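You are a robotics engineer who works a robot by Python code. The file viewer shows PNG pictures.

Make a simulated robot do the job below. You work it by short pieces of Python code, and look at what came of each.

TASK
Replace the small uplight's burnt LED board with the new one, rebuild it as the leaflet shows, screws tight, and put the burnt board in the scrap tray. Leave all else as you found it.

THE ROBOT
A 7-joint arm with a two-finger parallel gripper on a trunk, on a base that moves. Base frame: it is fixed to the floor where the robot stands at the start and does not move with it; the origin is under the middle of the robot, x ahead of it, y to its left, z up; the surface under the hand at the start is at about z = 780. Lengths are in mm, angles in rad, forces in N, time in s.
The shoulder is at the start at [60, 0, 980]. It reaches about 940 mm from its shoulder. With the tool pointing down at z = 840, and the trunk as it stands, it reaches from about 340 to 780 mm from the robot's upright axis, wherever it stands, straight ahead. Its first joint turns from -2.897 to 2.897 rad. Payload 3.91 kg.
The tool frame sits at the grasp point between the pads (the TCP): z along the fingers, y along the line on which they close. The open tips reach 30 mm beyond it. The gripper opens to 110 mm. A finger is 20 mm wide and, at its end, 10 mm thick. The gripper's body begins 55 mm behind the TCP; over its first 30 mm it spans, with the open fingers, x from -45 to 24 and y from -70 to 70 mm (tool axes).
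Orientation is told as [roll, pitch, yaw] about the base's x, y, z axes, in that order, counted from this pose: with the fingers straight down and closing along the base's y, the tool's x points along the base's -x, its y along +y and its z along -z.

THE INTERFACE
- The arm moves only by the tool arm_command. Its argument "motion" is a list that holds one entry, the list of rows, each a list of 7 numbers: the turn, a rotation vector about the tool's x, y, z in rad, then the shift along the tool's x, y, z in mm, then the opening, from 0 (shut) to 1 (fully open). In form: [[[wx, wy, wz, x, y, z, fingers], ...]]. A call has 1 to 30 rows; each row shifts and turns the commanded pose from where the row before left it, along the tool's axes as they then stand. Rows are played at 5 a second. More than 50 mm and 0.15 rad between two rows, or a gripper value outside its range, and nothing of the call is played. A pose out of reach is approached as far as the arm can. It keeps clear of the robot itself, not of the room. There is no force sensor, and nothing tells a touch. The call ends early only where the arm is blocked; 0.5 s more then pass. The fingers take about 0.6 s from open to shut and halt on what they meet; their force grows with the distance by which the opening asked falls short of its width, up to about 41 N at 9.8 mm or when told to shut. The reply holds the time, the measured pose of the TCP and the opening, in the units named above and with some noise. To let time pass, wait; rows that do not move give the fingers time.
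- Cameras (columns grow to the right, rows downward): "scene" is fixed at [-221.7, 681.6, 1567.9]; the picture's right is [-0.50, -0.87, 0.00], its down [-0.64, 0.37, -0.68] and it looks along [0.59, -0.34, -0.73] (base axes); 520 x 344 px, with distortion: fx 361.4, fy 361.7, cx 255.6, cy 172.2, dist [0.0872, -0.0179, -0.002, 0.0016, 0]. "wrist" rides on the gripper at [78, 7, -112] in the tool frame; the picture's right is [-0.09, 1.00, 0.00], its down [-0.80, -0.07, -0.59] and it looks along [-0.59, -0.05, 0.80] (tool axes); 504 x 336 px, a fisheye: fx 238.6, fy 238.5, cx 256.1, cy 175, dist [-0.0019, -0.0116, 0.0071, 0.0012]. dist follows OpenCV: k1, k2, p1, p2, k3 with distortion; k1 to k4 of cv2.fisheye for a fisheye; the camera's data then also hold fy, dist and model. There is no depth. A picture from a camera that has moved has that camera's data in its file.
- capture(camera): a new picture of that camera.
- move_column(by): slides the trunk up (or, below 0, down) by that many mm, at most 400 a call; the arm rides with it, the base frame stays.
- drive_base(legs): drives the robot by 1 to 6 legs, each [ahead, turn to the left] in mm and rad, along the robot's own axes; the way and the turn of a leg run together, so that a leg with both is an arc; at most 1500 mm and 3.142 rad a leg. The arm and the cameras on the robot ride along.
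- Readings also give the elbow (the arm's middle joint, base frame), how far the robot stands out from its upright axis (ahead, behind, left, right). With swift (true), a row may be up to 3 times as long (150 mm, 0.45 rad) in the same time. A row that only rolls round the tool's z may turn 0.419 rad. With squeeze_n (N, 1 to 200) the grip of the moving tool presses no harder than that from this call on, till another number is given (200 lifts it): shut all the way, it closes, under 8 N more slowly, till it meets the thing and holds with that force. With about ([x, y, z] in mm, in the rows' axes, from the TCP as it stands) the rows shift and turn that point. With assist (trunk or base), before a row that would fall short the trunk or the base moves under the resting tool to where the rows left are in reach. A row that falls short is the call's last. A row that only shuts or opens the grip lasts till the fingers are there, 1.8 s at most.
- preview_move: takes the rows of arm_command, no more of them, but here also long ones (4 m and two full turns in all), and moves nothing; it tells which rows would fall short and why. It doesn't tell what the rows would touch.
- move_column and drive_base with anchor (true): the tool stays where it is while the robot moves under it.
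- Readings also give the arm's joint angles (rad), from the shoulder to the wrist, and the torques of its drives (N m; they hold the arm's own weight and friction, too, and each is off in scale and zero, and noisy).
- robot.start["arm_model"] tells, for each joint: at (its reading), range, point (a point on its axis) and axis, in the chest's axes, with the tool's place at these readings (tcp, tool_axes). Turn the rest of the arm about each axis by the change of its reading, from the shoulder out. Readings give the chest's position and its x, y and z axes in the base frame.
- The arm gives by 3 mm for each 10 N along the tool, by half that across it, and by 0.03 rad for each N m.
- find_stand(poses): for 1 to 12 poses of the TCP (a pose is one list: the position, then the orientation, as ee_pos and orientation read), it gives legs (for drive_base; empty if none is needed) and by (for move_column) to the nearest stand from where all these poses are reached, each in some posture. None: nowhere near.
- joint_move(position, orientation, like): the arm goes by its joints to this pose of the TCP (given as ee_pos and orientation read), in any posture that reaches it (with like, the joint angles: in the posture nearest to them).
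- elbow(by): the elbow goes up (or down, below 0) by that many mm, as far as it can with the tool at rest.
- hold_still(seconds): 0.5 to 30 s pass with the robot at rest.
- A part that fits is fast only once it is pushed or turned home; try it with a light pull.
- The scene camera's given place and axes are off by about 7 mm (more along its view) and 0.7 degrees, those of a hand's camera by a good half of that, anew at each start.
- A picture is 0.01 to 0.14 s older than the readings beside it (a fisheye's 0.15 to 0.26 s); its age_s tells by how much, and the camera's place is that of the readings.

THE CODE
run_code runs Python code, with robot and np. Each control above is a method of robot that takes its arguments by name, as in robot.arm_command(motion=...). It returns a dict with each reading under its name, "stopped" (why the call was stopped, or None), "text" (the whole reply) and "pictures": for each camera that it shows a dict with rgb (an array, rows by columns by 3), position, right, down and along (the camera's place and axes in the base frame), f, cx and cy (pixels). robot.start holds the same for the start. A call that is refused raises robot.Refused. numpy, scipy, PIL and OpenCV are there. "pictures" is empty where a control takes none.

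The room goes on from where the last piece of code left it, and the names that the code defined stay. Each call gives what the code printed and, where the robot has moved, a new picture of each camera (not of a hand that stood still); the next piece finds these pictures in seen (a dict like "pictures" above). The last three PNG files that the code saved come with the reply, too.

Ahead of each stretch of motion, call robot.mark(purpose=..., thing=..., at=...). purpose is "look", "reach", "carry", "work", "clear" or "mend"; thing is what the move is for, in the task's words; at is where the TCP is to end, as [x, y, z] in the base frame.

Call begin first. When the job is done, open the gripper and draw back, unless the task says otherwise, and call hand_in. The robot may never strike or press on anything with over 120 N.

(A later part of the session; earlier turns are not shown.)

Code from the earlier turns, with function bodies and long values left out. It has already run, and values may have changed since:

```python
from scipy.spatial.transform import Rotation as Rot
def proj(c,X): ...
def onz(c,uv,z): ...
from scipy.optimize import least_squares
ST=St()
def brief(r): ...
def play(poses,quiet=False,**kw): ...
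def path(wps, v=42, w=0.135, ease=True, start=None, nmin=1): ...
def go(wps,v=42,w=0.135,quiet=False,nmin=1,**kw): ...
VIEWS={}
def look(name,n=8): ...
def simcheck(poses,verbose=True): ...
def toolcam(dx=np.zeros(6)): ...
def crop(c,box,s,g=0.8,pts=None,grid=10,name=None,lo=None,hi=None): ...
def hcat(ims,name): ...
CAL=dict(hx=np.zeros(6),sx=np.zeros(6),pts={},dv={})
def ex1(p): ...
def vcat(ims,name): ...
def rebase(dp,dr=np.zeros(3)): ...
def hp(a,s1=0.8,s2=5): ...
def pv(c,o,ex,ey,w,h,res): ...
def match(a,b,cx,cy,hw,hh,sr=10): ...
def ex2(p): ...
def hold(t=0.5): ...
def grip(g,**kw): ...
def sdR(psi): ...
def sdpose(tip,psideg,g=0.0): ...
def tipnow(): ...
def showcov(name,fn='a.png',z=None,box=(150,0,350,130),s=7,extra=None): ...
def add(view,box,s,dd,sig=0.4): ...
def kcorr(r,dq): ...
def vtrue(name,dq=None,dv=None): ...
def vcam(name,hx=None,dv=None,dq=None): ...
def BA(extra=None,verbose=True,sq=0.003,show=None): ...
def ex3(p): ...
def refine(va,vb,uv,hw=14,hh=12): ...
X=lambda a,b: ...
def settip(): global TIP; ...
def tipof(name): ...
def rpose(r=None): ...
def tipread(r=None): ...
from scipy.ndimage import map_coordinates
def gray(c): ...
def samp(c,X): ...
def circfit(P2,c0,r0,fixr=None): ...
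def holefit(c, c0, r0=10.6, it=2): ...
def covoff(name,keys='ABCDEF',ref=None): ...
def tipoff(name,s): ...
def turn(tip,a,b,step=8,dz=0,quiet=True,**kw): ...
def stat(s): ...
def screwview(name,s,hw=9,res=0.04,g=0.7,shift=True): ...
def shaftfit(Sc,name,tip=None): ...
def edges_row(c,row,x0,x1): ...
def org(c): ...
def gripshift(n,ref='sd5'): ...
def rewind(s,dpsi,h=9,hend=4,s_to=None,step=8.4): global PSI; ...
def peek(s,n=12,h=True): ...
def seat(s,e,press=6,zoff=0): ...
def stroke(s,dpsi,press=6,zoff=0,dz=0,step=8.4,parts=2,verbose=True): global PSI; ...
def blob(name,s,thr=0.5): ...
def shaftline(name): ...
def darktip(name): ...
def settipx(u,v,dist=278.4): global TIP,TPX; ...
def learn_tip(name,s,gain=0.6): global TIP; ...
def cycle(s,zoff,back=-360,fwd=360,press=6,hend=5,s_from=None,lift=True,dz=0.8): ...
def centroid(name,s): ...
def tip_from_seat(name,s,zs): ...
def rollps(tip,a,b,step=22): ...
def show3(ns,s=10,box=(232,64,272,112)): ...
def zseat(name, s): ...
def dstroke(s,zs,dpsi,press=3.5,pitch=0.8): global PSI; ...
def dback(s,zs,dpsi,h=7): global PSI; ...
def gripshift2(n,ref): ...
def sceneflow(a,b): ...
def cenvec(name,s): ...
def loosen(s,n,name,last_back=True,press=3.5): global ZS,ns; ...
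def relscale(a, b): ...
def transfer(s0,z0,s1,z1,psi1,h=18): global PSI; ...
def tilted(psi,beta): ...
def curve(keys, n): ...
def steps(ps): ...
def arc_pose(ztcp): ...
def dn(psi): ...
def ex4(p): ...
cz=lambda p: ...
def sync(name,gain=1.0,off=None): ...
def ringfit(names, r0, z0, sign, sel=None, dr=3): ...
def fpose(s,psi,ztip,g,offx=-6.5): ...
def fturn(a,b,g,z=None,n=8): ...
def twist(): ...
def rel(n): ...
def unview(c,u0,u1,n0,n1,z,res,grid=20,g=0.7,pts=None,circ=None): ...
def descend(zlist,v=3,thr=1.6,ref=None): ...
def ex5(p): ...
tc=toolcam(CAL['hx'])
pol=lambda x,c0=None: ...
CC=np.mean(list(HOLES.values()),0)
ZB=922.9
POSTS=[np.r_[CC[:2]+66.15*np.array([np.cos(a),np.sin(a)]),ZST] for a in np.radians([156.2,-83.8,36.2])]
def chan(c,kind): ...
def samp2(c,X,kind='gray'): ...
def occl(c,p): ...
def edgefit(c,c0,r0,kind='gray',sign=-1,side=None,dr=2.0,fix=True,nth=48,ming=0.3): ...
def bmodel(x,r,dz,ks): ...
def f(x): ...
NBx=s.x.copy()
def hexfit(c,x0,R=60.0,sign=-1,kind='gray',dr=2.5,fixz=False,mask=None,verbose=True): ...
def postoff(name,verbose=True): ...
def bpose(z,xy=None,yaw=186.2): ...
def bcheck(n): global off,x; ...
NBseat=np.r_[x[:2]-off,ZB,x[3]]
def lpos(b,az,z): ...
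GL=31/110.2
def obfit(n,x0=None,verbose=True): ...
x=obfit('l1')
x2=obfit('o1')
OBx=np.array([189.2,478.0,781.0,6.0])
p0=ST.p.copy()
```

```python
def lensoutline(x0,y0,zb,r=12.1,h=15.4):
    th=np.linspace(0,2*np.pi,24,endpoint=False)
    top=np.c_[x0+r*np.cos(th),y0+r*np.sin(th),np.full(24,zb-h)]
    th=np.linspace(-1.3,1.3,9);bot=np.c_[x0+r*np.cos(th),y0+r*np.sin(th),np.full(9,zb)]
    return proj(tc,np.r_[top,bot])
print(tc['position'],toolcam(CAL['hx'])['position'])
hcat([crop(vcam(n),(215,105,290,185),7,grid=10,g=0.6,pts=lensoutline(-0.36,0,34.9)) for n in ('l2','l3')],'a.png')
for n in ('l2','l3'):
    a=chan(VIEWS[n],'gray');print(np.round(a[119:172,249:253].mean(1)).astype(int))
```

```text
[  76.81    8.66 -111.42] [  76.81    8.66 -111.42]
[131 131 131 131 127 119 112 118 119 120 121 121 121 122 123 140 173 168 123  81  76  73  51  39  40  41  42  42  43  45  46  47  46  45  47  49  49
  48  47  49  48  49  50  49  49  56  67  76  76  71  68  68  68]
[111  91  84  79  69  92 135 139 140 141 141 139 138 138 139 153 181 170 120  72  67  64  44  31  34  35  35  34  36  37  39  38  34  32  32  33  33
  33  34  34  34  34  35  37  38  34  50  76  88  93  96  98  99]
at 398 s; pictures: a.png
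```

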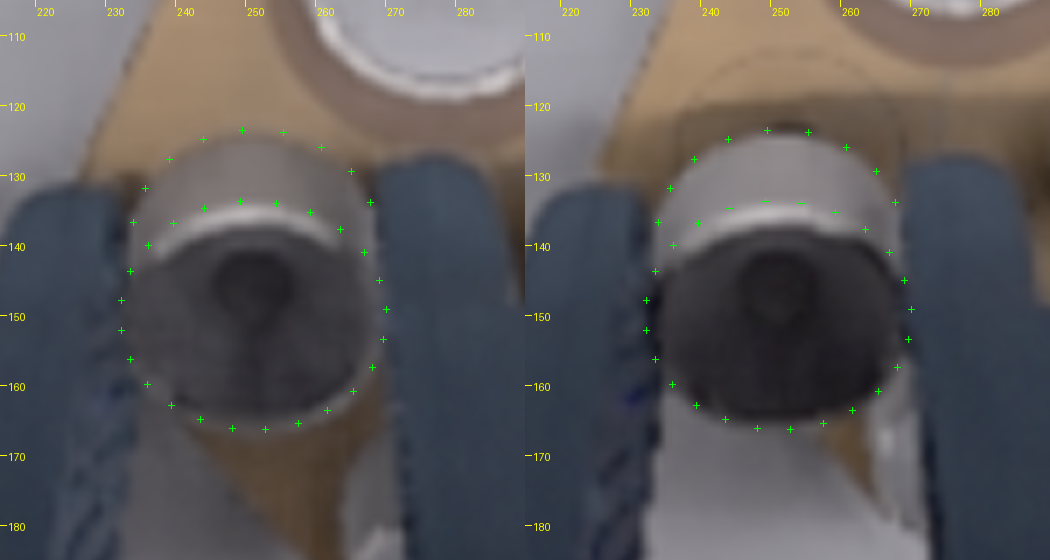

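```python
LT=np.array([-0.6,0,34.9])
def lpose(az,psi,h,g=0):
    R=dn(psi);return (lpos(NBseat,az,ZB+h)-R@LT,R,g)
def tolamp(az,psi,h=8):
    p0=ST.p.copy();pe=lpose(az,psi,h)[0];ps0=np.degrees(np.arctan2(ST.R[1,0],ST.R[0,0]))%360
    f=lambda k: dn(ps0+(psi-ps0)*k)
    d=pe[:2]-p0[:2]
    W=[(np.r_[p0[:2]+0.12*d,925],f(0.3),0),(np.r_[p0[:2]+0.45*d,992],f(0.62),0),(np.r_[p0[:2]+0.9*d,998],f(0.95),0),(np.r_[pe[:2],pe[2]+14],f(1),0),(pe,f(1),0)]
    return path(W,v=42)
def hclear(ps,zt=36):
    # lowest clearance of finger tips/lens over the lamp
    P=np.array([p for p,R,g in ps]);t=np.linspace(0,len(P)-1,200);P=np.c_[[np.interp(t,np.arange(len(P)),P[:,i]) for i in range(3)]].T
    r=np.linalg.norm(P[:,:2]-CC[:2],axis=1);m=(r>48)&(r<82+30)
    print('min tip z over rim',(P[m,2]-zt).min().round(1) if m.any() else None)
ps=tolamp(66.2,156.2);simcheck(ps);steps(ps);hclear(ps)
robot.mark(purpose='carry',thing='lens 1',at=list(lpose(66.2,156.2,0)[0]))
play(ps);hold();look('l4')
c=vcam('l4')
crop(c,(130,30,410,230),3.6,name='a.png',grid=20,g=1.0,pts=proj(c,np.r_[bmodel(NBseat,38,1.5,range(6)),np.array(POSTS)]))
```

```text
rows 10 arm clearance lamp/leaf [141. 260.] q end [-0.01  0.33 -0.21  2.18  0.11  0.64  1.  ] qmin [-0.39  0.14 -0.22  2.17 -0.11  0.18  0.84] qmax [-0.01  0.48  0.05  2.48  0.11  0.71  1.02]
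max turn 0.128 max shift 39.6 10
min tip z over rim 957.3
t 400.6 pos [436.2 401.5 968.6] err [ 0.86 -0.19  2.8 ] rot err(mrad) [4. 2. 8.] open 23.1 
   q [ 0.03  0.32 -0.17  2.18  0.09  0.65  1.  ] tau [ -0.26 -13.51  -0.51  -5.75  -0.02   0.04   0.03] chest z 1081.1
at 401 s; pictures: scene, wrist, a.png
```

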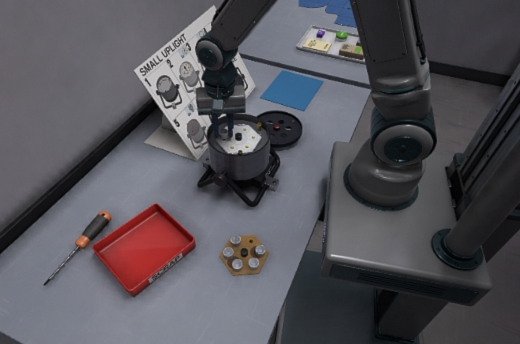

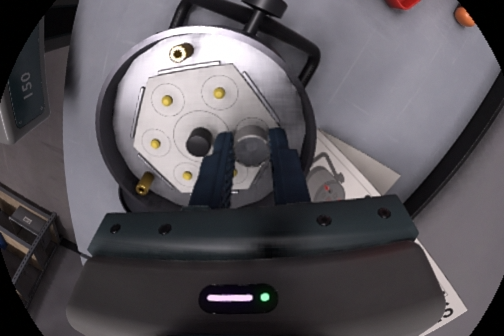

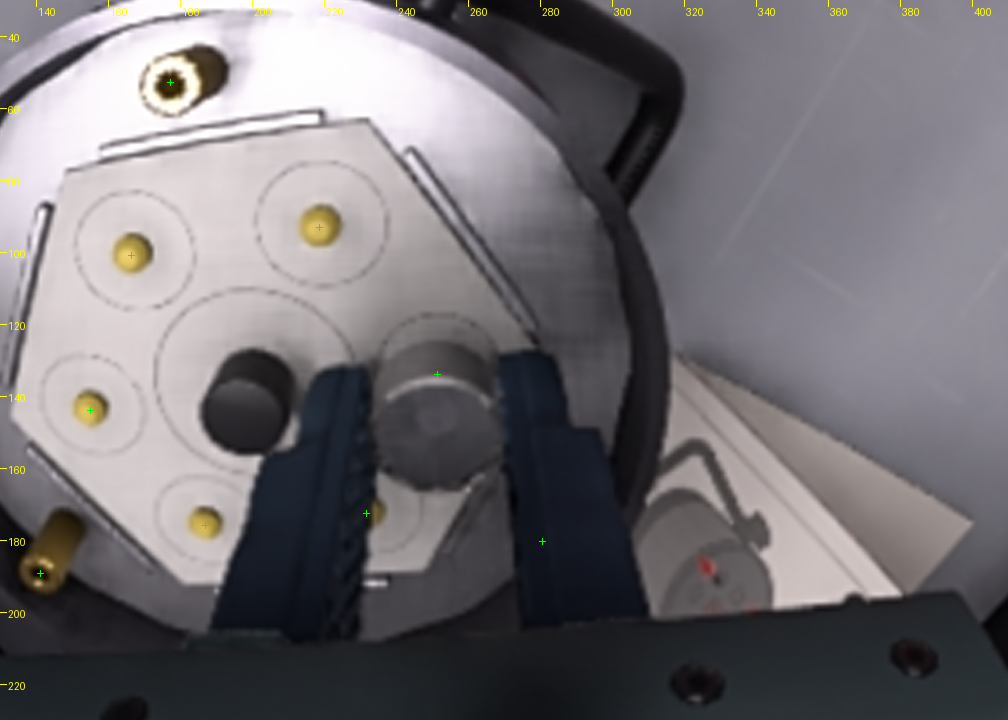

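```python
from scipy.ndimage import gaussian_filter1d
def heldmask(uv):
    uv=np.atleast_2d(uv);return (np.abs(uv[:,0]-251)<22)&(uv[:,1]>121)&(uv[:,1]<170)
def ringpts(c,P,r0,dr=1.6,nth=48,held=True):
    th=np.linspace(0,2*np.pi,nth,endpoint=False);E=np.c_[np.cos(th),np.sin(th),0*th];rr=np.arange(r0-dr-1,r0+dr+1,0.05)
    I=samp2(c,P+E[:,None]*rr[None,:,None]);out=[]
    for e,i in zip(E,I):
        if np.isnan(i).any(): continue
        k=18;d=np.minimum(i[:-2*k],i[2*k:])-i[k:-k];d2=(i[:-2*k]+i[2*k:])/2-i[k:-k];j=d2.argmax()
        if d[j]<2.5 or j<2 or j>len(d)-3: continue
        uv=proj(c,P+e*rr[j+k])[0]
        if held and heldmask(uv)[0]: continue
        out.append(uv)
    return np.array(out).reshape(-1,2)
PLACED=[]
RR_=[13.2,22.0]
def nbfit(n,x0=None,free=False,held=True,verbose=True):
    c=vcam(n);x=np.array(NBseat if x0 is None else x0,float)
    azs=[a for a in 6.2+60*np.arange(6) if all(abs(a-b)>1 for b in PLACED)]
    for it in range(3):
        G_=[(None,ringpts(c,x[:3],RR_[1],nth=72,held=held))]+[(a,ringpts(c,lpos(x,a,x[2]),RR_[0],held=held)) for a in azs]
        G_=[g for g in G_ if len(g[1])>=4]
        def f(y):
            r1,r2=y[4:6] if free else RR_;res=[]
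            for a,uv in G_:
                P=onz(c,uv,y[2]);cen=y[:3] if a is None else lpos(y,a,y[2]);res.append(np.linalg.norm((P-cen)[:,:2],axis=1)-(r2 if a is None else r1))
            return np.r_[np.concatenate(res),(y[3]-NBseat[3])/3,(y[2]-NBseat[2])/8]
        s=least_squares(f,np.r_[x,RR_] if free else x,loss='cauchy',f_scale=0.15);x=s.x[:4]
    if verbose: print(n,'board fit',s.x,'n',[len(g[1]) for g in G_],'mad',np.median(np.abs(s.fun)).round(2))
    return x
for n in ('n7','l4'): nbfit(n,free=True)
nbfit('n2',NBx+0 if False else np.r_[700.2,-0.3,785,124.0],free=True) if False else None
```

```text
n7 board fit [420.52 366.97 923.6  186.43  12.44  21.76] n [21, 11, 9, 44, 48, 45] mad 0.08
l4 board fit [420.48 366.77 923.27 186.42  12.41  21.85] n [45, 9, 10, 48, 47, 41, 21] mad 0.1
at 401 s; pictures: none, as the robot has not moved
```

```python
RR_=[12.45,21.8];NBseat=np.array([420.7,366.6,922.9,186.42])
def nbsync(n,az,do=True,held=True):
    x=nbfit(n,held=held);p,R=vtrue(n);L_=p+R@LT;T=lpos(x,az,x[2]);print('lens - target',L_-T)
    if do:
        pt=p-(T-lpos(NBseat,az,ZB));rebase(pt-VIEWS[n]['cmd'][0],Rot.from_matrix(R@VIEWS[n]['cmd'][1].T).as_rotvec()*0.5)
    return L_-T
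nbsync('l4',66.2)
go([lpose(66.2,156.2,3.5)],v=5);hold();look('l5');nbsync('l5',66.2,False)
crop(vcam('l5'),(190,80,320,190),8,name='a.png',grid=10,g=1.0,pts=lensoutline(*LT))
```

```text
l4 board fit [420.49 366.74 923.22 186.42] n [45, 10, 11, 48, 47, 41, 21] mad 0.1
lens - target [ 0.33 -0.16 10.01]
t 401.9 pos [435.8 402.2 960.7] err [ 0.45  0.53 -0.6 ] rot err(mrad) [-1. -3. -1.] open 23.1 
   q [ 0.02  0.34 -0.17  2.19  0.09  0.62  1.02] tau [  0.6  -12.83  -0.5   -5.81   0.16  -0.06  -0.05] chest z 1081.1 
l5 board fit [421.01 366.52 922.98 186.4 ] n [41, 14, 48, 48, 45, 19] mad 0.1
lens - target [-0.28  0.32  3.19]
at 402 s; pictures: scene, wrist, a.png
```

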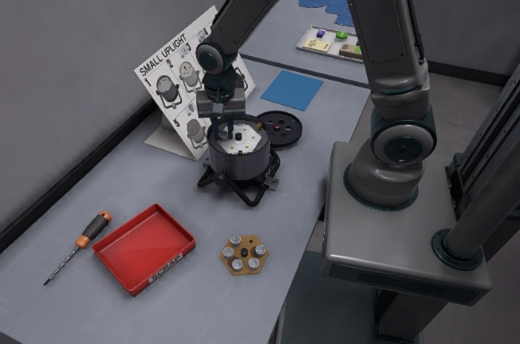

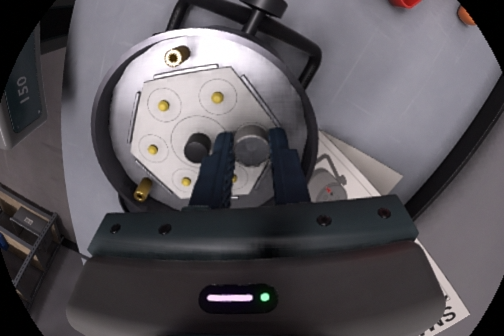

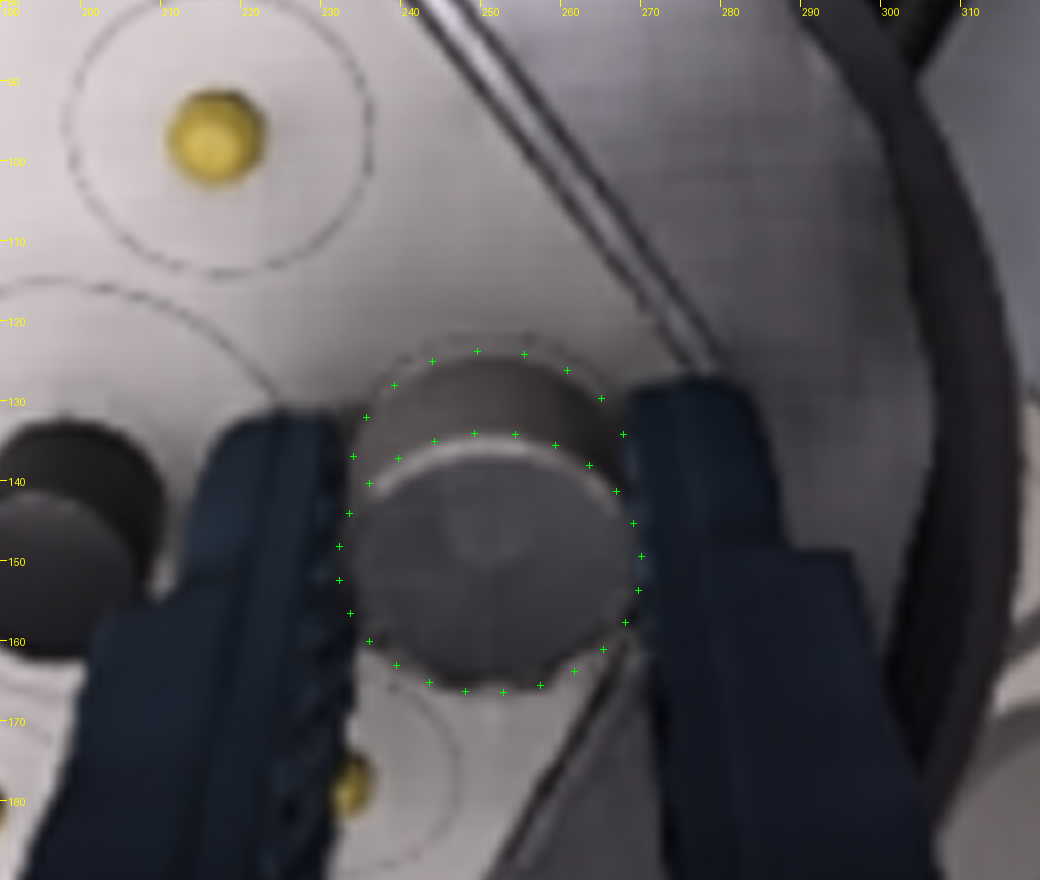

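```python
nbsync('l5',66.2,True)
robot.mark(purpose='work',thing='lens 1',at=list(lpose(66.2,156.2,0)[0]))
t0=np.array(ST.r['joint torques'])
go([lpose(66.2,156.2,-2.2)],v=3);hold();look('l6');print('dtau',np.array(ST.r['joint torques'])-t0);nbsync('l6',66.2,False)
crop(vcam('l6'),(190,80,320,190),8,name='a.png',grid=10,g=1.0,pts=lensoutline(*LT))
```

```text
l5 board fit [421.01 366.52 922.98 186.4 ] n [41, 14, 48, 48, 45, 19] mad 0.1
lens - target [-0.28  0.32  3.19]
t 403.1 pos [435.3 402.2 956.2] err [-0.05  0.53  0.6 ] rot err(mrad) [-0. -5. -1.] open 23.1 
   q [ 0.02  0.35 -0.17  2.19  0.09  0.61  1.02] tau [  0.87 -11.06  -0.46  -4.92   0.08   0.04  -0.02] chest z 1081.2 
dtau [-0.18  1.33 -0.11  0.94  0.02  0.04  0.01]
l6 board fit [420.35 366.7  922.59 186.45] n [42, 15, 48, 48, 45, 20] mad 0.1
lens - target [ 0.63 -0.12 -1.18]
at 404 s; pictures: scene, wrist, a.png
```

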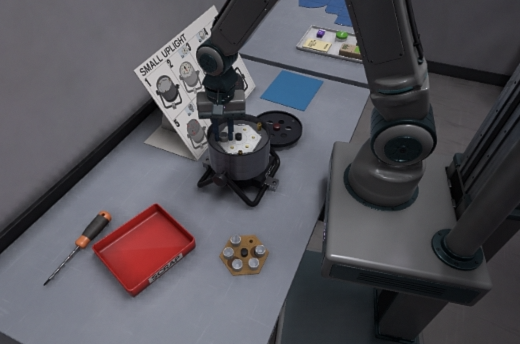

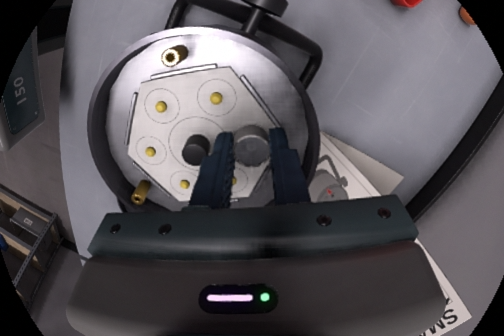

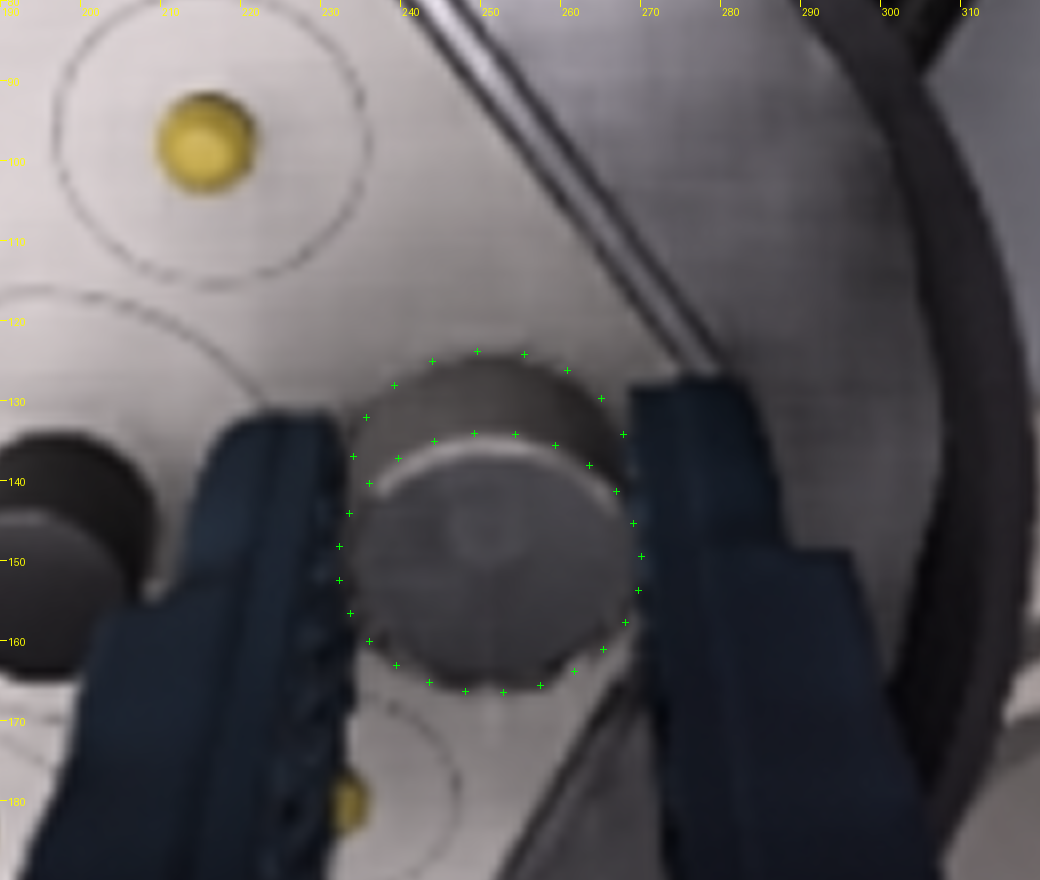

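```python
def toold(az,psi,zh=838):
    p0=ST.p.copy();pe=lpos(OBx,az,zh);ps0=np.degrees(np.arctan2(ST.R[1,0],ST.R[0,0]))%360
    f=lambda k: dn(ps0+(psi-ps0)*k);d=pe[:2]-p0[:2]
    W=[(p0+[0,0,24],ST.R,GL),(np.r_[p0[:2]+0.12*d,994],f(0.1),GL),(np.r_[p0[:2]+0.55*d,988],f(0.45),GL),(np.r_[p0[:2]+0.9*d,915],f(0.8),GL),(pe,f(1),GL)]
    return path(W,v=42)
def release(name,k):
    robot.mark(purpose='clear',thing='lens %d'%k,at=list(ST.p+[0,0,25]))
    play([(ST.p+[0,0,1.0],ST.R,GL)],quiet=True);hold();look(name)
def fetch(az,psi,k,name):
    ps=toold(az,psi);qs=simcheck(ps);steps(ps);hclear(ps,30)
    robot.mark(purpose='reach',thing='lens %d'%k,at=list(lpos(OBx,az,814.6)))
    play(ps);hold();look(name)
    c=vcam(name);x=obfit(name);P=lpos(x,az,x[2]+15.4);r=edgefit(c,P,12.15,'gray',-1,dr=1.5,fix=True);print('lens',P,r,'tcp',vtrue(name)[0])
    return x,crop(c,(140,30,380,220),2.6,grid=20,g=0.8,pts=proj(c,np.r_[bmodel(x,60,0,range(6)),[P]]))
release('l7',1);PLACED=[66.2]
x,im=fetch(246.2,156.2,2,'l8')
hcat([crop(vcam('l7'),(200,95,305,190),5.2,grid=10,g=0.9),im],'a.png')
```

```text
rows 10 arm clearance lamp/leaf [155. 267.] q end [-0.56  0.54  0.    2.51 -0.01  0.09  1.84] qmin [-0.56  0.12 -0.18  2.17 -0.01  0.09  1.03] qmax [0.02 0.54 0.01 2.52 0.08 0.7  1.84]
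max turn 0.0 max shift 41.9 10
min tip z over rim 960.7
t 407.4 pos [173.1 444.7 839.2] err [-0.64  1.41  1.2 ] rot err(mrad) [1. 2. 0.] open 30.9 
   q [-0.56  0.53 -0.    2.51  0.02  0.09  1.81] tau [  0.18 -13.24   0.13  -1.77   0.14   0.    -0.03] chest z 1081.1 
hex [188.37 477.93 781.69   5.61] n [ 8 15 15 15 10  2] rms 0.26
lens [172.68 443.32 797.09] [173.25 442.02  12.15   0.17  47.  ] tcp [172.57 444.64 839.44]
at 408 s; pictures: scene, wrist, a.png
```

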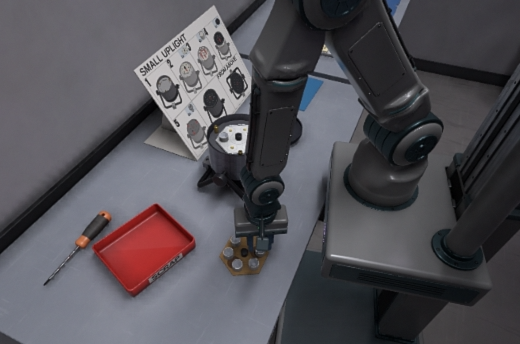

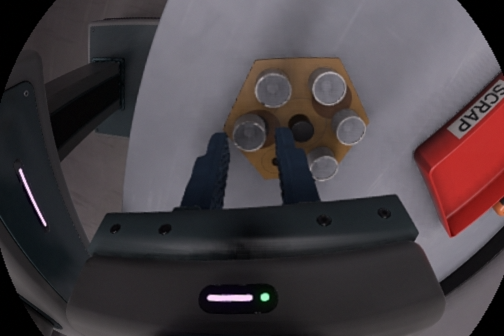

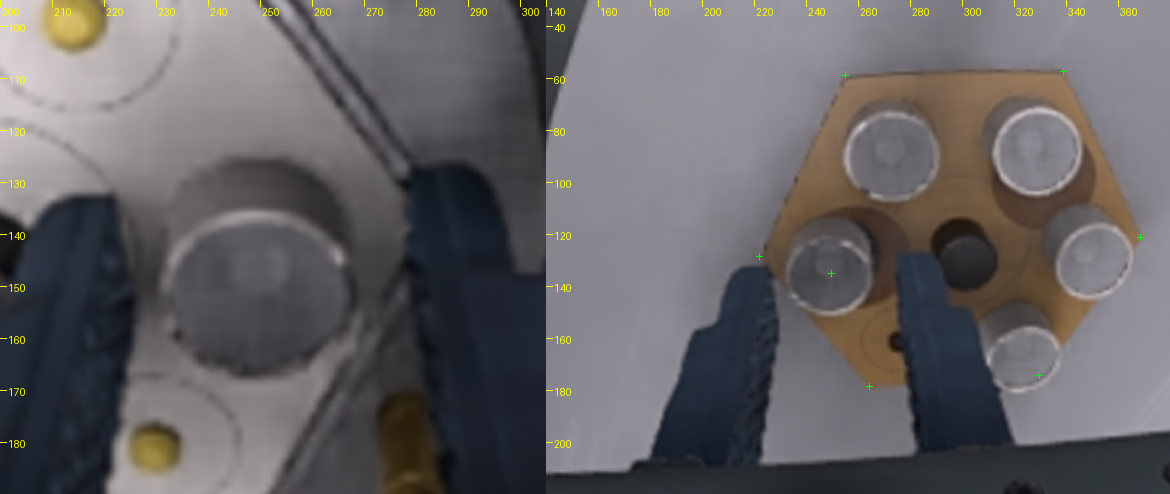

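```python
def picklens(view,xy,psi,k,name,z=814.3):
    sync(view)
    go([(np.r_[xy,z+12],dn(psi),GL),(np.r_[xy,z],dn(psi),GL)],v=16,quiet=True)
    grip(0.0,squeeze_n=20,quiet=True);hold();look(name);brief(ST.r)
    x=obfit(name);p,R=vtrue(name);print('board below tcp',p[2]-x[2])
    assert 21.5<ST.r['opening']<25
def carry(az,psi,k,name):
    p0=ST.p.copy();ps0=np.degrees(np.arctan2(ST.R[1,0],ST.R[0,0]))%360;pe=lpose(az,psi,6.5)[0]
    f=lambda k: dn(ps0+(psi-ps0)*k);d=pe[:2]-p0[:2]
    W=[(p0+[0,0,24],ST.R,0),(np.r_[p0[:2]+0.1*d,925],f(0.25),0),(np.r_[p0[:2]+0.42*d,992],f(0.6),0),(np.r_[p0[:2]+0.9*d,1000],f(0.95),0),(np.r_[pe[:2],pe[2]+16],f(1),0),(pe,f(1),0)]
    ps=path(W,v=42);simcheck(ps);steps(ps);hclear(ps)
    robot.mark(purpose='carry',thing='lens %d'%k,at=list(lpose(az,psi,0)[0]))
    play(ps);hold();look(name);nbsync(name,az,False)
    crop(vcam(name),(190,80,320,190),7,name='a.png',grid=10,g=1.0,pts=lensoutline(*LT))
LT=np.array([0,0,33.8])
picklens('l8',[173.1,442.4],156.2,2,'l9')
carry(246.2,156.2,2,'l10')
```

```text
t 410.3 pos [173.2 443.2 813.9] err [ 0.1  0.8 -0.4] rot err(mrad) [1. 2. 0.] open 22.3 
   q [-0.56  0.62  0.    2.51  0.03  0.01  1.81] tau [  0.24 -14.03  -0.21  -1.07  -0.01   0.04  -0.02] chest z 1081.1 
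hex [188.69 477.65 781.59   6.04] n [ 5 15 15 12  9  0] rms 0.1
board below tcp 32.3254840438434
rows 11 arm clearance lamp/leaf [138. 314.] q end [-0.    0.21 -0.3   2.38  0.12  0.56  0.88] qmin [-0.57  0.03 -0.31  2.37  0.01  0.08  0.88] qmax [-0.    0.54 -0.    2.53  0.12  0.67  1.81]
max turn 0.0 max shift 40.0 11
min tip z over rim 960.5
t 412.9 pos [408.6 329.4 963.2] err [ 3.1  -2.37  0.  ] rot err(mrad) [0. 1. 0.] open 22.3 
   q [-0.01  0.21 -0.33  2.38  0.13  0.56  0.86] tau [  0.08 -10.14  -0.47  -4.77   0.17   0.01   0.01] chest z 1081.1 
l10 board fit [419.86 366.25 923.71 186.47] n [51, 30, 48, 47, 11] mad 0.09
lens - target [ 1.78 -2.17  5.71]
at 413 s; pictures: scene, wrist, a.png
```

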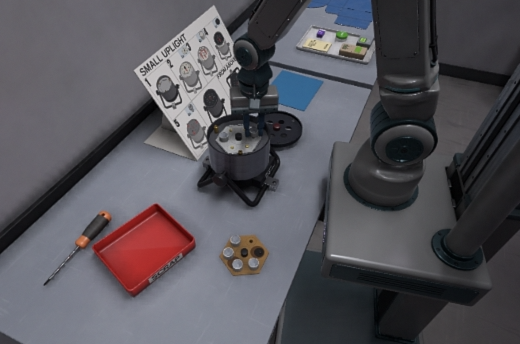

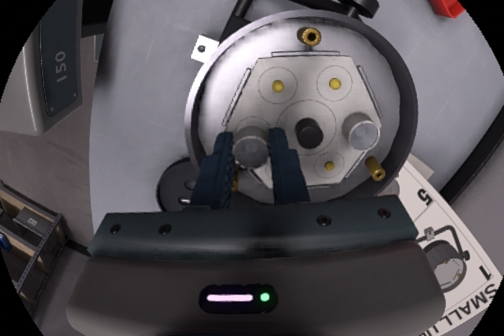

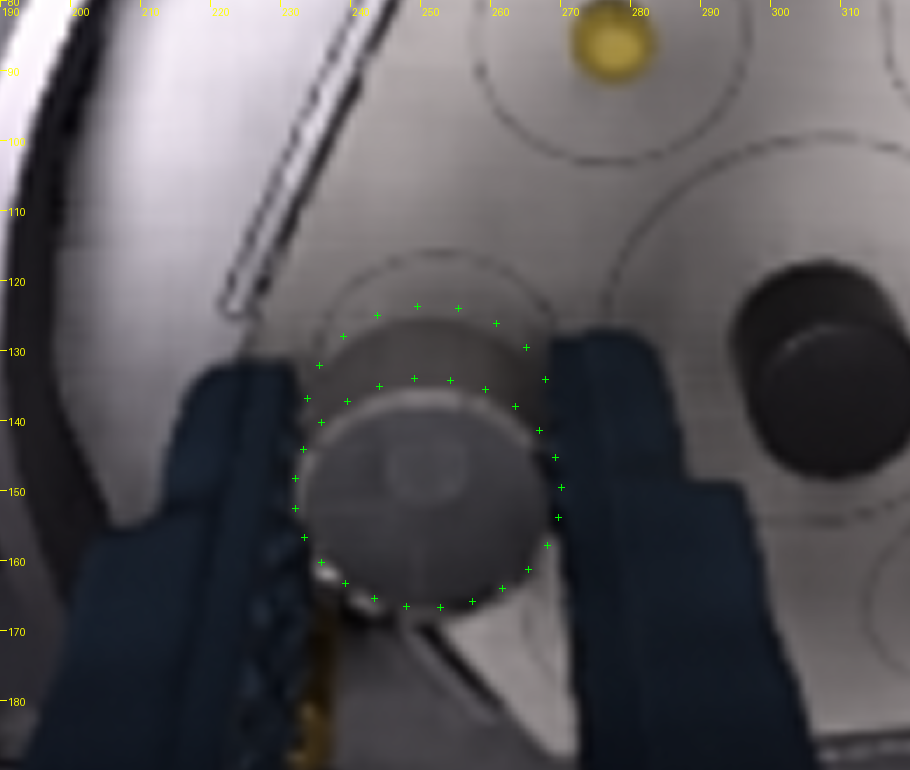

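```python
def lensx(name,zb,verbose=True):
    c=VIEWS[name];a=chan(c,'gray');xs=np.arange(-3,3,0.02);th=np.linspace(-0.5,0.5,15)
    def prof(r,z):
        X=np.stack([xs[:,None]+r*np.cos(th)[None],np.broadcast_to(r*np.sin(th)[None],(len(xs),len(th))),np.full((len(xs),len(th)),z)],-1)
        p=proj(tc,X.reshape(-1,3));return map_coordinates(a,[p[:,1],p[:,0]],order=3).reshape(len(xs),-1).mean(1)
    I=prof(11.3,zb-15.4);x1=xs[I.argmax()]
    G=np.abs(np.gradient(prof(11.9,zb)));m=np.abs(xs-x1)<1.2;x2=xs[m][G[m].argmax()]
    if verbose: print(name,'x from rim %.2f from foot %.2f'%(x1,x2))
    return x1,x2
for n in ('l2','l3','l4','l5','l6'): lensx(n,33.7)
for n in ('l9','l10'): lensx(n,31.2)
```

```text
l2 x from rim 0.00 from foot 0.12
l3 x from rim 0.12 from foot -0.14
l4 x from rim -0.16 from foot -0.28
l5 x from rim -0.20 from foot -0.28
l6 x from rim -0.20 from foot -0.28
l9 x from rim 0.86 from foot 0.12
l10 x from rim 0.44 from foot 0.24
at 413 s; pictures: none, as the robot has not moved
```

```python
def seatlens(view,az,psi,k,n1,n2):
    nbsync(view,az)
    go([lpose(az,psi,3.2)],v=5,quiet=True);hold();look(n1);e=nbsync(n1,az,True)
    if np.linalg.norm(e[:2])>0.9 and e[2]<4.5:
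        print('off, stop');return False
    robot.mark(purpose='work',thing='lens %d'%k,at=list(lpose(az,psi,0)[0]))
    t0=np.array(ST.r['joint torques'])
    go([lpose(az,psi,-1.8)],v=3,quiet=True);hold();look(n2);print('dtau',np.array(ST.r['joint torques'])-t0);e=nbsync(n2,az,False);lensx(n2,LT[2])
    crop(vcam(n2),(190,80,320,190),7,name='a.png',grid=10,g=1.0,pts=lensoutline(*LT));return e
LT=np.array([0.3,0,31.2])
seatlens('l10',246.2,156.2,2,'l11','l12')
```

```text
l10 board fit [419.86 366.25 923.71 186.47] n [51, 30, 48, 47, 11] mad 0.09
lens - target [ 1.51 -2.05  8.31]
l11 board fit [420.88 365.49 923.   186.38] n [44, 27, 48, 48, 8] mad 0.1
lens - target [0.46 0.22 2.14]
dtau [ 0.6   1.58  0.19  1.15  0.1  -0.11 -0.06]
l12 board fit [420.1  367.03 923.52 186.42] n [45, 29, 47, 48, 7] mad 0.1
lens - target [0.55 0.29 0.35]
l12 x from rim 0.34 from foot 0.12
at 416 s; pictures: scene, wrist, a.png
```

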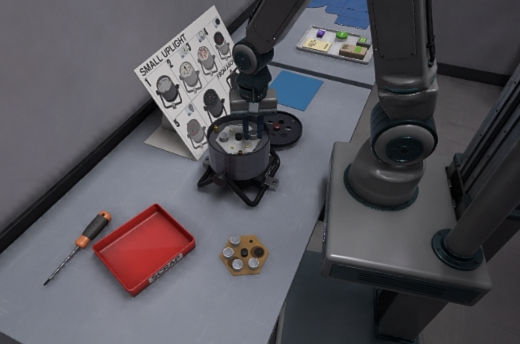

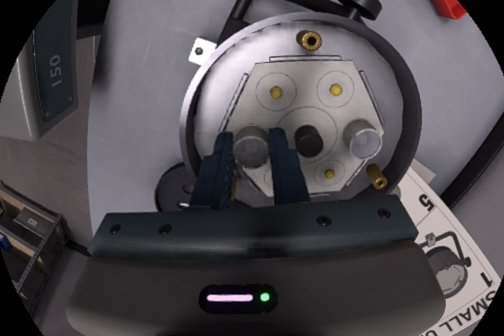

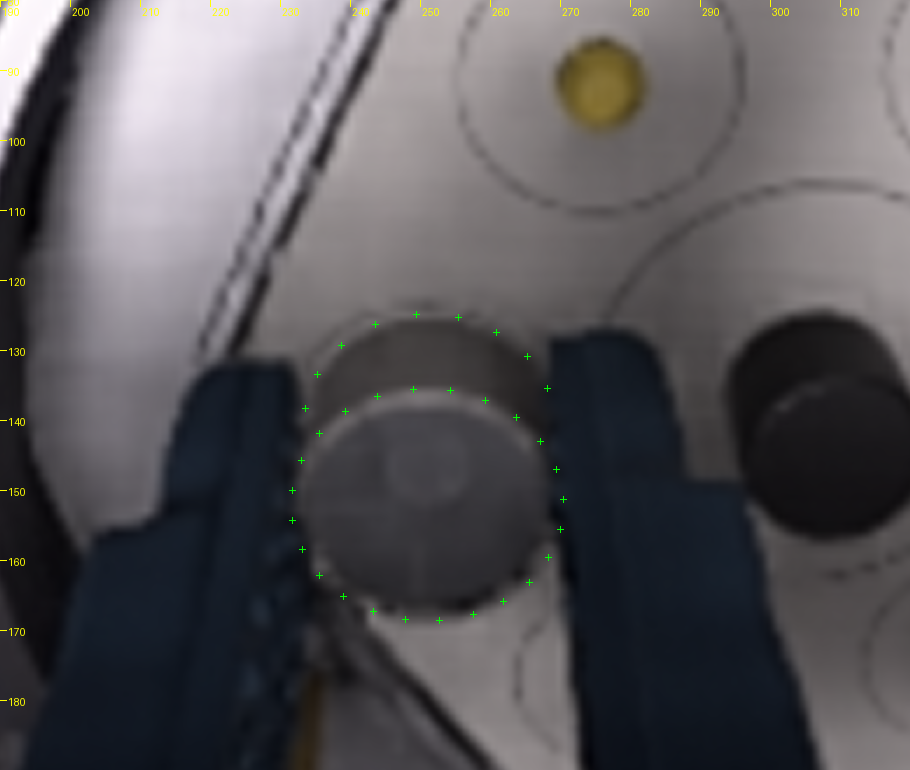

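```python
release('l13',2);PLACED=[66.2,246.2]
x,im=fetch(66.2,156.2,3,'l14')
hcat([crop(vcam('l13'),(200,95,305,190),5.2,grid=10,g=0.9),im],'a.png')
def placedcheck(n,held=False):
    x=nbfit(n,held=held);c=vcam(n)
    for a in PLACED:
        P=lpos(x,a,x[2]+15.0);r=edgefit(c,P,12.15,'gray',0,dr=1.2,fix=False)
        if r is not None: print(a,r[:2]-P[:2],r[2:])
placedcheck('l13')
```

```text
rows 11 arm clearance lamp/leaf [149. 319.] q end [-0.55  0.6  -0.05  2.29  0.11  0.25  1.68] qmin [-0.55  0.11 -0.33  2.29  0.04  0.25  0.89] qmax [-0.03  0.6  -0.05  2.38  0.11  0.65  1.68]
max turn 0.0 max shift 38.4 11
min tip z over rim 960.7
t 419.6 pos [203.2 514.  837.5] err [-1.46  1.29 -0.5 ] rot err(mrad) [-1.  2. -2.] open 30.2 
   q [-0.54  0.6  -0.03  2.29  0.08  0.26  1.71] tau [  0.83 -15.53  -0.02  -2.77   0.1    0.01   0.01] chest z 1081.0 
hex [188.85 477.84 781.56   6.06] n [11 15 15 15 13  0] rms 0.12
lens [204.27 512.57 796.96] [204.92 512.03  12.15   0.17  47.  ] tcp [202.78 513.71 838.13]
l13 board fit [420.27 366.97 922.94 186.34] n [43, 20, 48, 48, 11] mad 0.1
66.2 [0.46 0.03] [12.15  0.15 48.  ]
246.2 [0.61 0.47] [11.96  0.14 41.  ]
at 420 s; pictures: scene, wrist, a.png
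```

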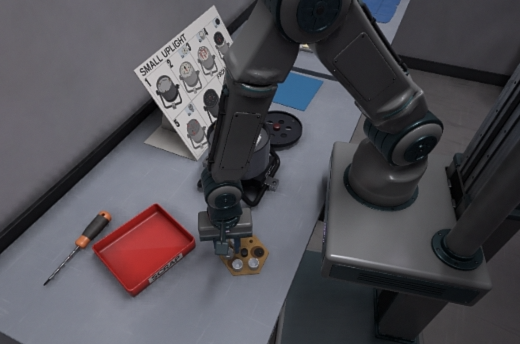

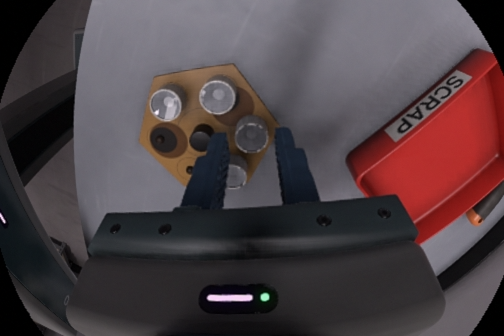

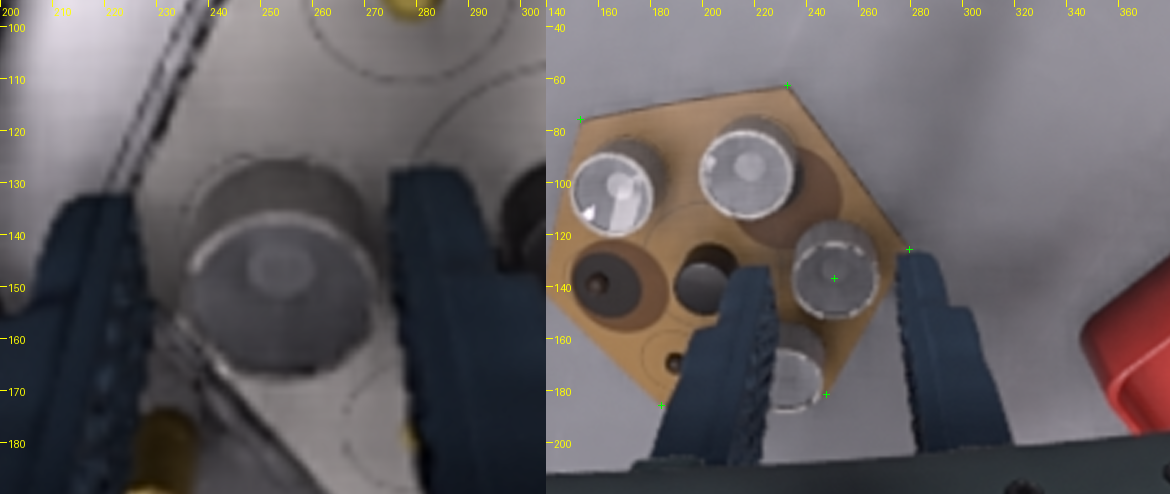

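```python
def pickcarry(view,xy,psi,az2,psi2,k,n1,n2):
    global LT
    picklens(view,xy,psi,k,n1,z=815.0)
    zb=vtrue(n1)[0][2]-obfit(n1,verbose=False)[2]-1.0;LT=np.array([np.mean(lensx(n1,zb))-0.2,0,zb])
    carry(az2,psi2,k,n2);LT[0]=np.mean(lensx(n2,zb));print('LT',LT)
pickcarry('l14',[204.8,512.1],156.2,126.2,216.2,3,'l15','l16')
placedcheck('l16',True)
```

```text
t 422.1 pos [204.5 512.4 814. ] err [-0.3  0.3 -1. ] rot err(mrad) [-1.  2. -2.] open 22.5 
   q [-0.53  0.67 -0.02  2.28  0.08  0.19  1.7 ] tau [  0.26 -16.34  -0.12  -2.55   0.03   0.04   0.02] chest z 1080.9 
hex [188.64 477.85 780.62   6.04] n [ 8 12 15 15 15  0] rms 0.13
board below tcp 32.910849795167564
l15 x from rim 0.46 from foot 0.18
rows 11 arm clearance lamp/leaf [136. 288.] q end [ 0.13  0.27  0.01  2.28 -0.01  0.59  0.12] qmin [-0.54  0.17 -0.03  2.27 -0.03  0.25  0.12] qmax [0.13 0.61 0.08 2.31 0.08 0.7  1.7 ]
max turn 0.126 max shift 39.3 11
min tip z over rim 951.5
t 424.7 pos [398.6 395.6 960.6] err [ 0.36 -1.65 -0.71] rot err(mrad) [-1.  0.  0.] open 22.5 
   q [ 0.1   0.28 -0.02  2.28  0.01  0.59  0.1 ] tau [ -0.29 -12.28  -0.3   -5.2   -0.03   0.05   0.06] chest z 1080.9 
l16 board fit [421.04 366.77 923.24 186.26] n [40, 21, 47, 45] mad 0.1
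lens - target [-0.8  -1.15  5.18]
l16 x from rim 0.32 from foot 0.08
LT [ 0.2   0.   31.91]
l16 board fit [421.04 366.77 923.24 186.26] n [40, 21, 47, 45] mad 0.1
66.2 [0.34 0.55] [11.67  0.21 18.  ]
246.2 [0.29 0.75] [11.38  0.17 48.  ]
at 425 s; pictures: scene, wrist, a.png
```

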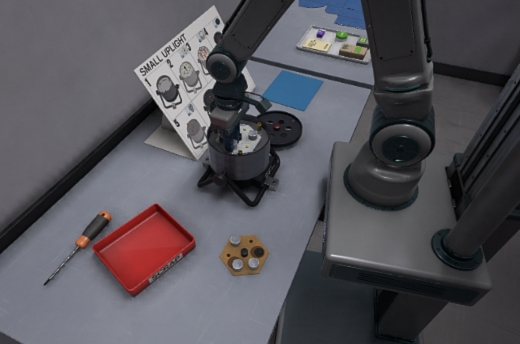

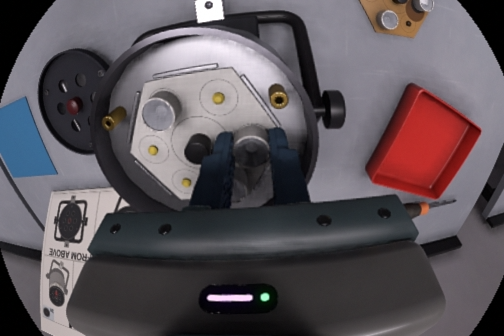

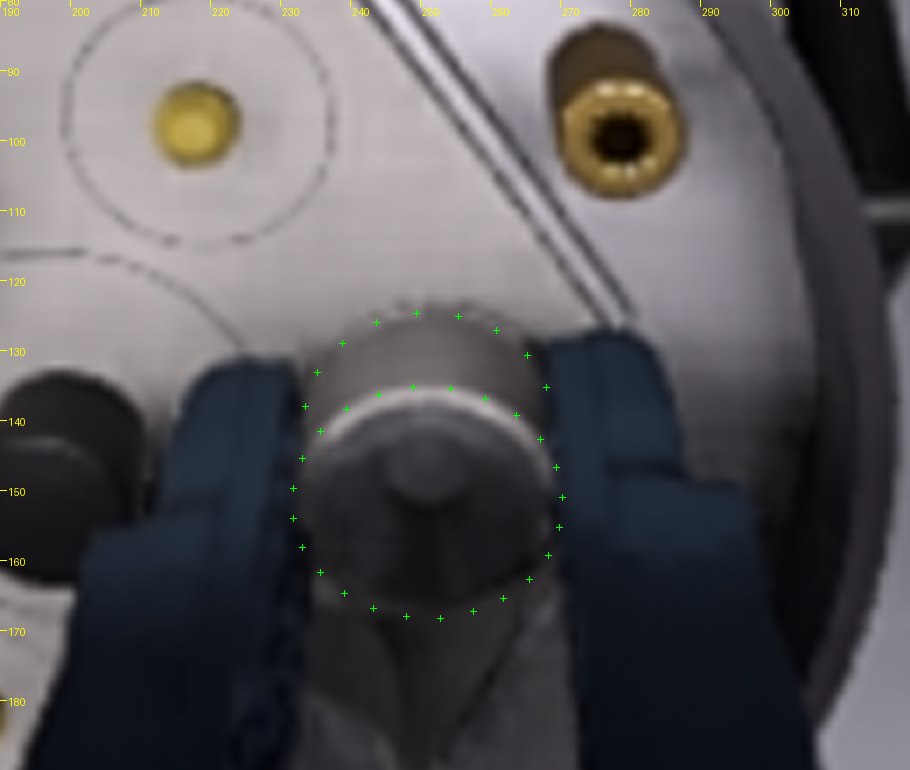

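```python
seatlens('l16',126.2,216.2,3,'l17','l18')
```

```text
l16 board fit [421.04 366.77 923.24 186.26] n [40, 21, 47, 45] mad 0.1
lens - target [-0.86 -1.2   5.18]
l17 board fit [420.85 366.97 923.19 186.19] n [43, 18, 48, 47] mad 0.1
lens - target [0.92 0.21 3.28]
off, stop
at 426 s; pictures: scene, wrist
```

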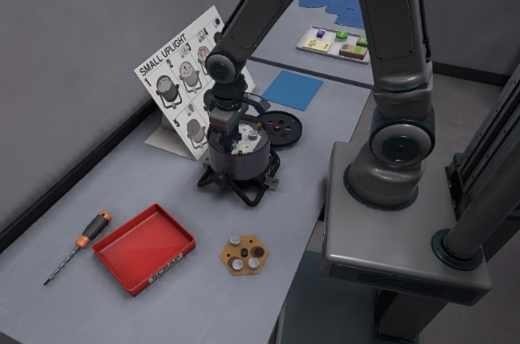

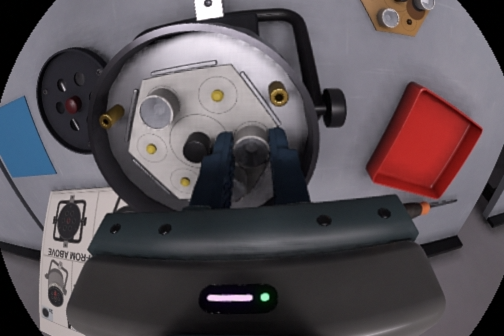

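```python
rebase([-0.25,-0.05,0])
az,psi=126.2,216.2
robot.mark(purpose='work',thing='lens 3',at=list(lpose(az,psi,0)[0]))
t0=np.array(ST.r['joint torques'])
play([lpose(az,psi,2.2),lpose(az,psi,0.3),lpose(az,psi,-1.6)],quiet=True);hold();look('l18');print('dtau',np.array(ST.r['joint torques'])-t0);e=nbsync('l18',az,False);lensx('l18',LT[2])
crop(vcam('l18'),(190,80,320,190),7,name='a.png',grid=10,g=1.0,pts=lensoutline(*LT))
```

```text
dtau [ 0.03  0.67 -0.15  0.66 -0.03 -0.03 -0.01]
l18 board fit [420.69 367.01 923.02 186.25] n [42, 18, 48, 48] mad 0.1
lens - target [ 0.78  0.38 -0.05]
l18 x from rim 0.28 from foot 0.00
at 428 s; pictures: scene, wrist, a.png
```

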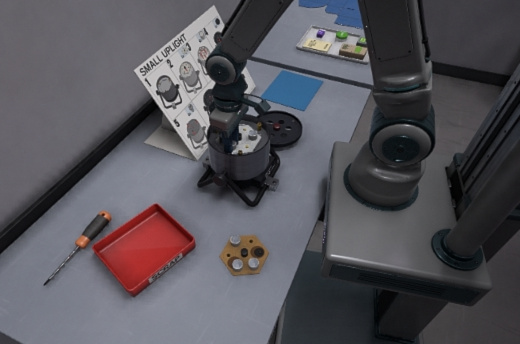

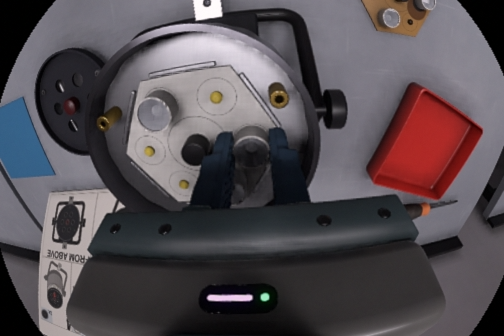

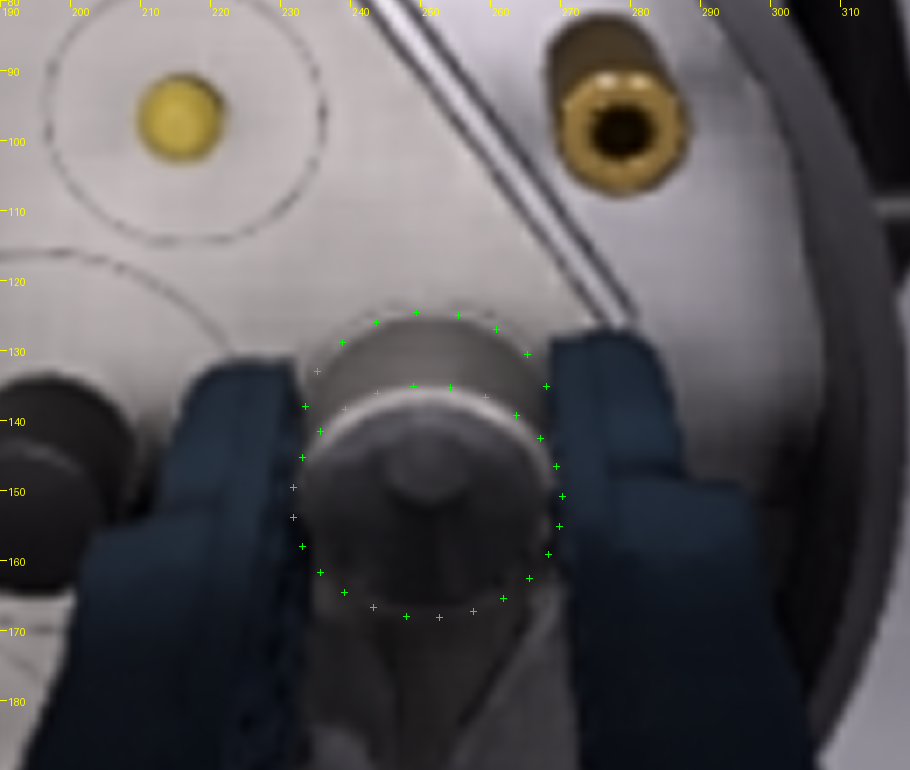

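```python
play([(ST.p+[-1.0,-0.5,0],ST.R,0)],quiet=True);hold();look('l19');print('dtau',np.array(ST.r['joint torques'])-t0);e=nbsync('l19',az,False);lensx('l19',LT[2])
crop(vcam('l19'),(190,80,320,190),7,name='a.png',grid=10,g=1.0,pts=lensoutline(*LT))
```

```text
dtau [ 0.16  0.46 -0.04  0.34 -0.01  0.11 -0.03]
l19 board fit [420.23 367.32 923.47 186.29] n [41, 21, 48, 47] mad 0.1
lens - target [ 0.3  -0.39  0.14]
l19 x from rim 0.30 from foot 0.30
at 428 s; pictures: scene, wrist, a.png
```

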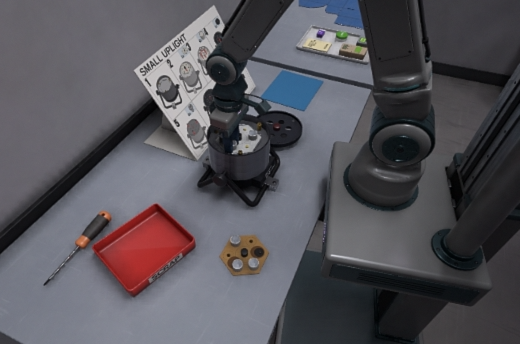

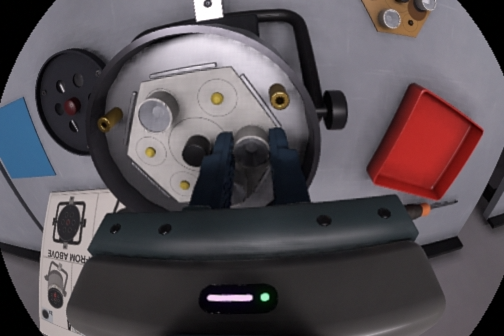

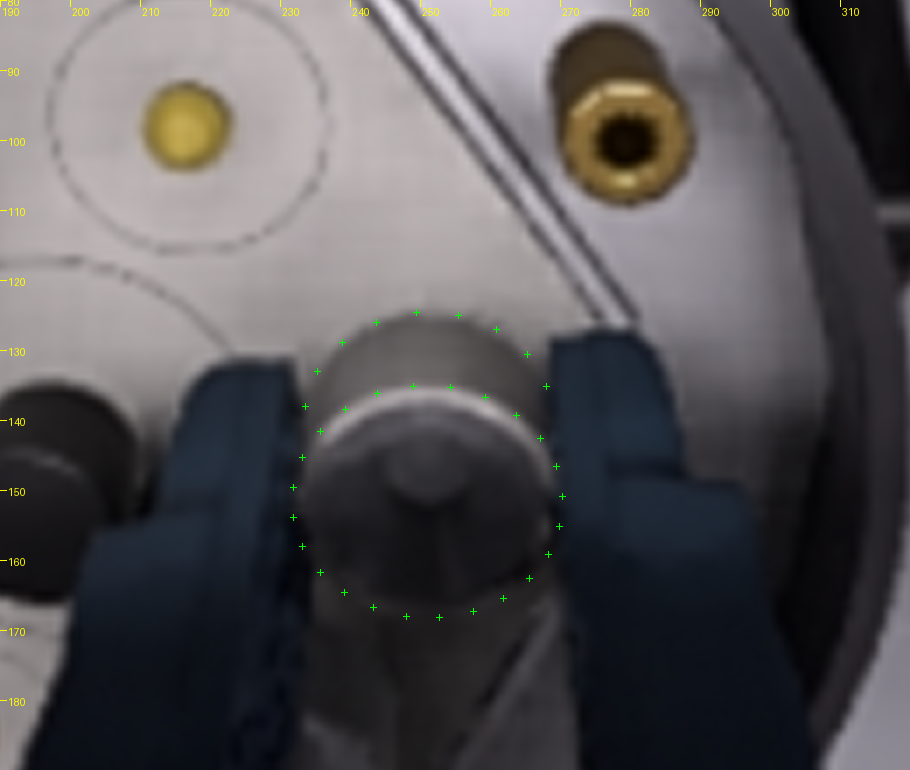

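```python
release('l20',3);PLACED=[66.2,246.2,126.2]
x,im=fetch(126.2,216.2,4,'l21')
hcat([crop(vcam('l20'),(200,95,305,190),5.2,grid=10,g=0.9),im],'a.png')
placedcheck('l20')
```

```text
rows 10 arm clearance lamp/leaf [152. 297.] q end [-0.54  0.59  0.07  2.32 -0.18  0.23  1.  ] qmin [-0.54  0.16 -0.02  2.27 -0.18  0.23  0.1 ] qmax [0.1  0.59 0.15 2.34 0.01 0.68 1.  ]
max turn 0.0 max shift 41.3 10
min tip z over rim 952.3
t 432.1 pos [164.9 509.9 838.3] err [-1.96  1.16  0.3 ] rot err(mrad) [-4.  2.  0.] open 30.5 
   q [-0.55  0.59  0.07  2.32 -0.15  0.24  0.98] tau [  0.71 -15.29   0.53  -2.62   0.12  -0.04  -0.07] chest z 1081.0 
hex [189.25 478.12 780.81   6.04] n [ 3 12 15 15 15 12] rms 0.2
lens [166.89 508.85 796.21] [167.04 508.72  12.15   0.19  47.  ] tcp [165.32 509.56 838.31]
l20 board fit [420.62 366.92 922.73 186.29] n [39, 14, 48, 45] mad 0.11
66.2 [ 1.19 -0.58] [12.43  0.39 18.  ]
246.2 [0.28 0.68] [11.45  0.13 48.  ]
126.2 [-0.08 -0.47] [11.64  0.15 39.  ]
at 433 s; pictures: scene, wrist, a.png
```

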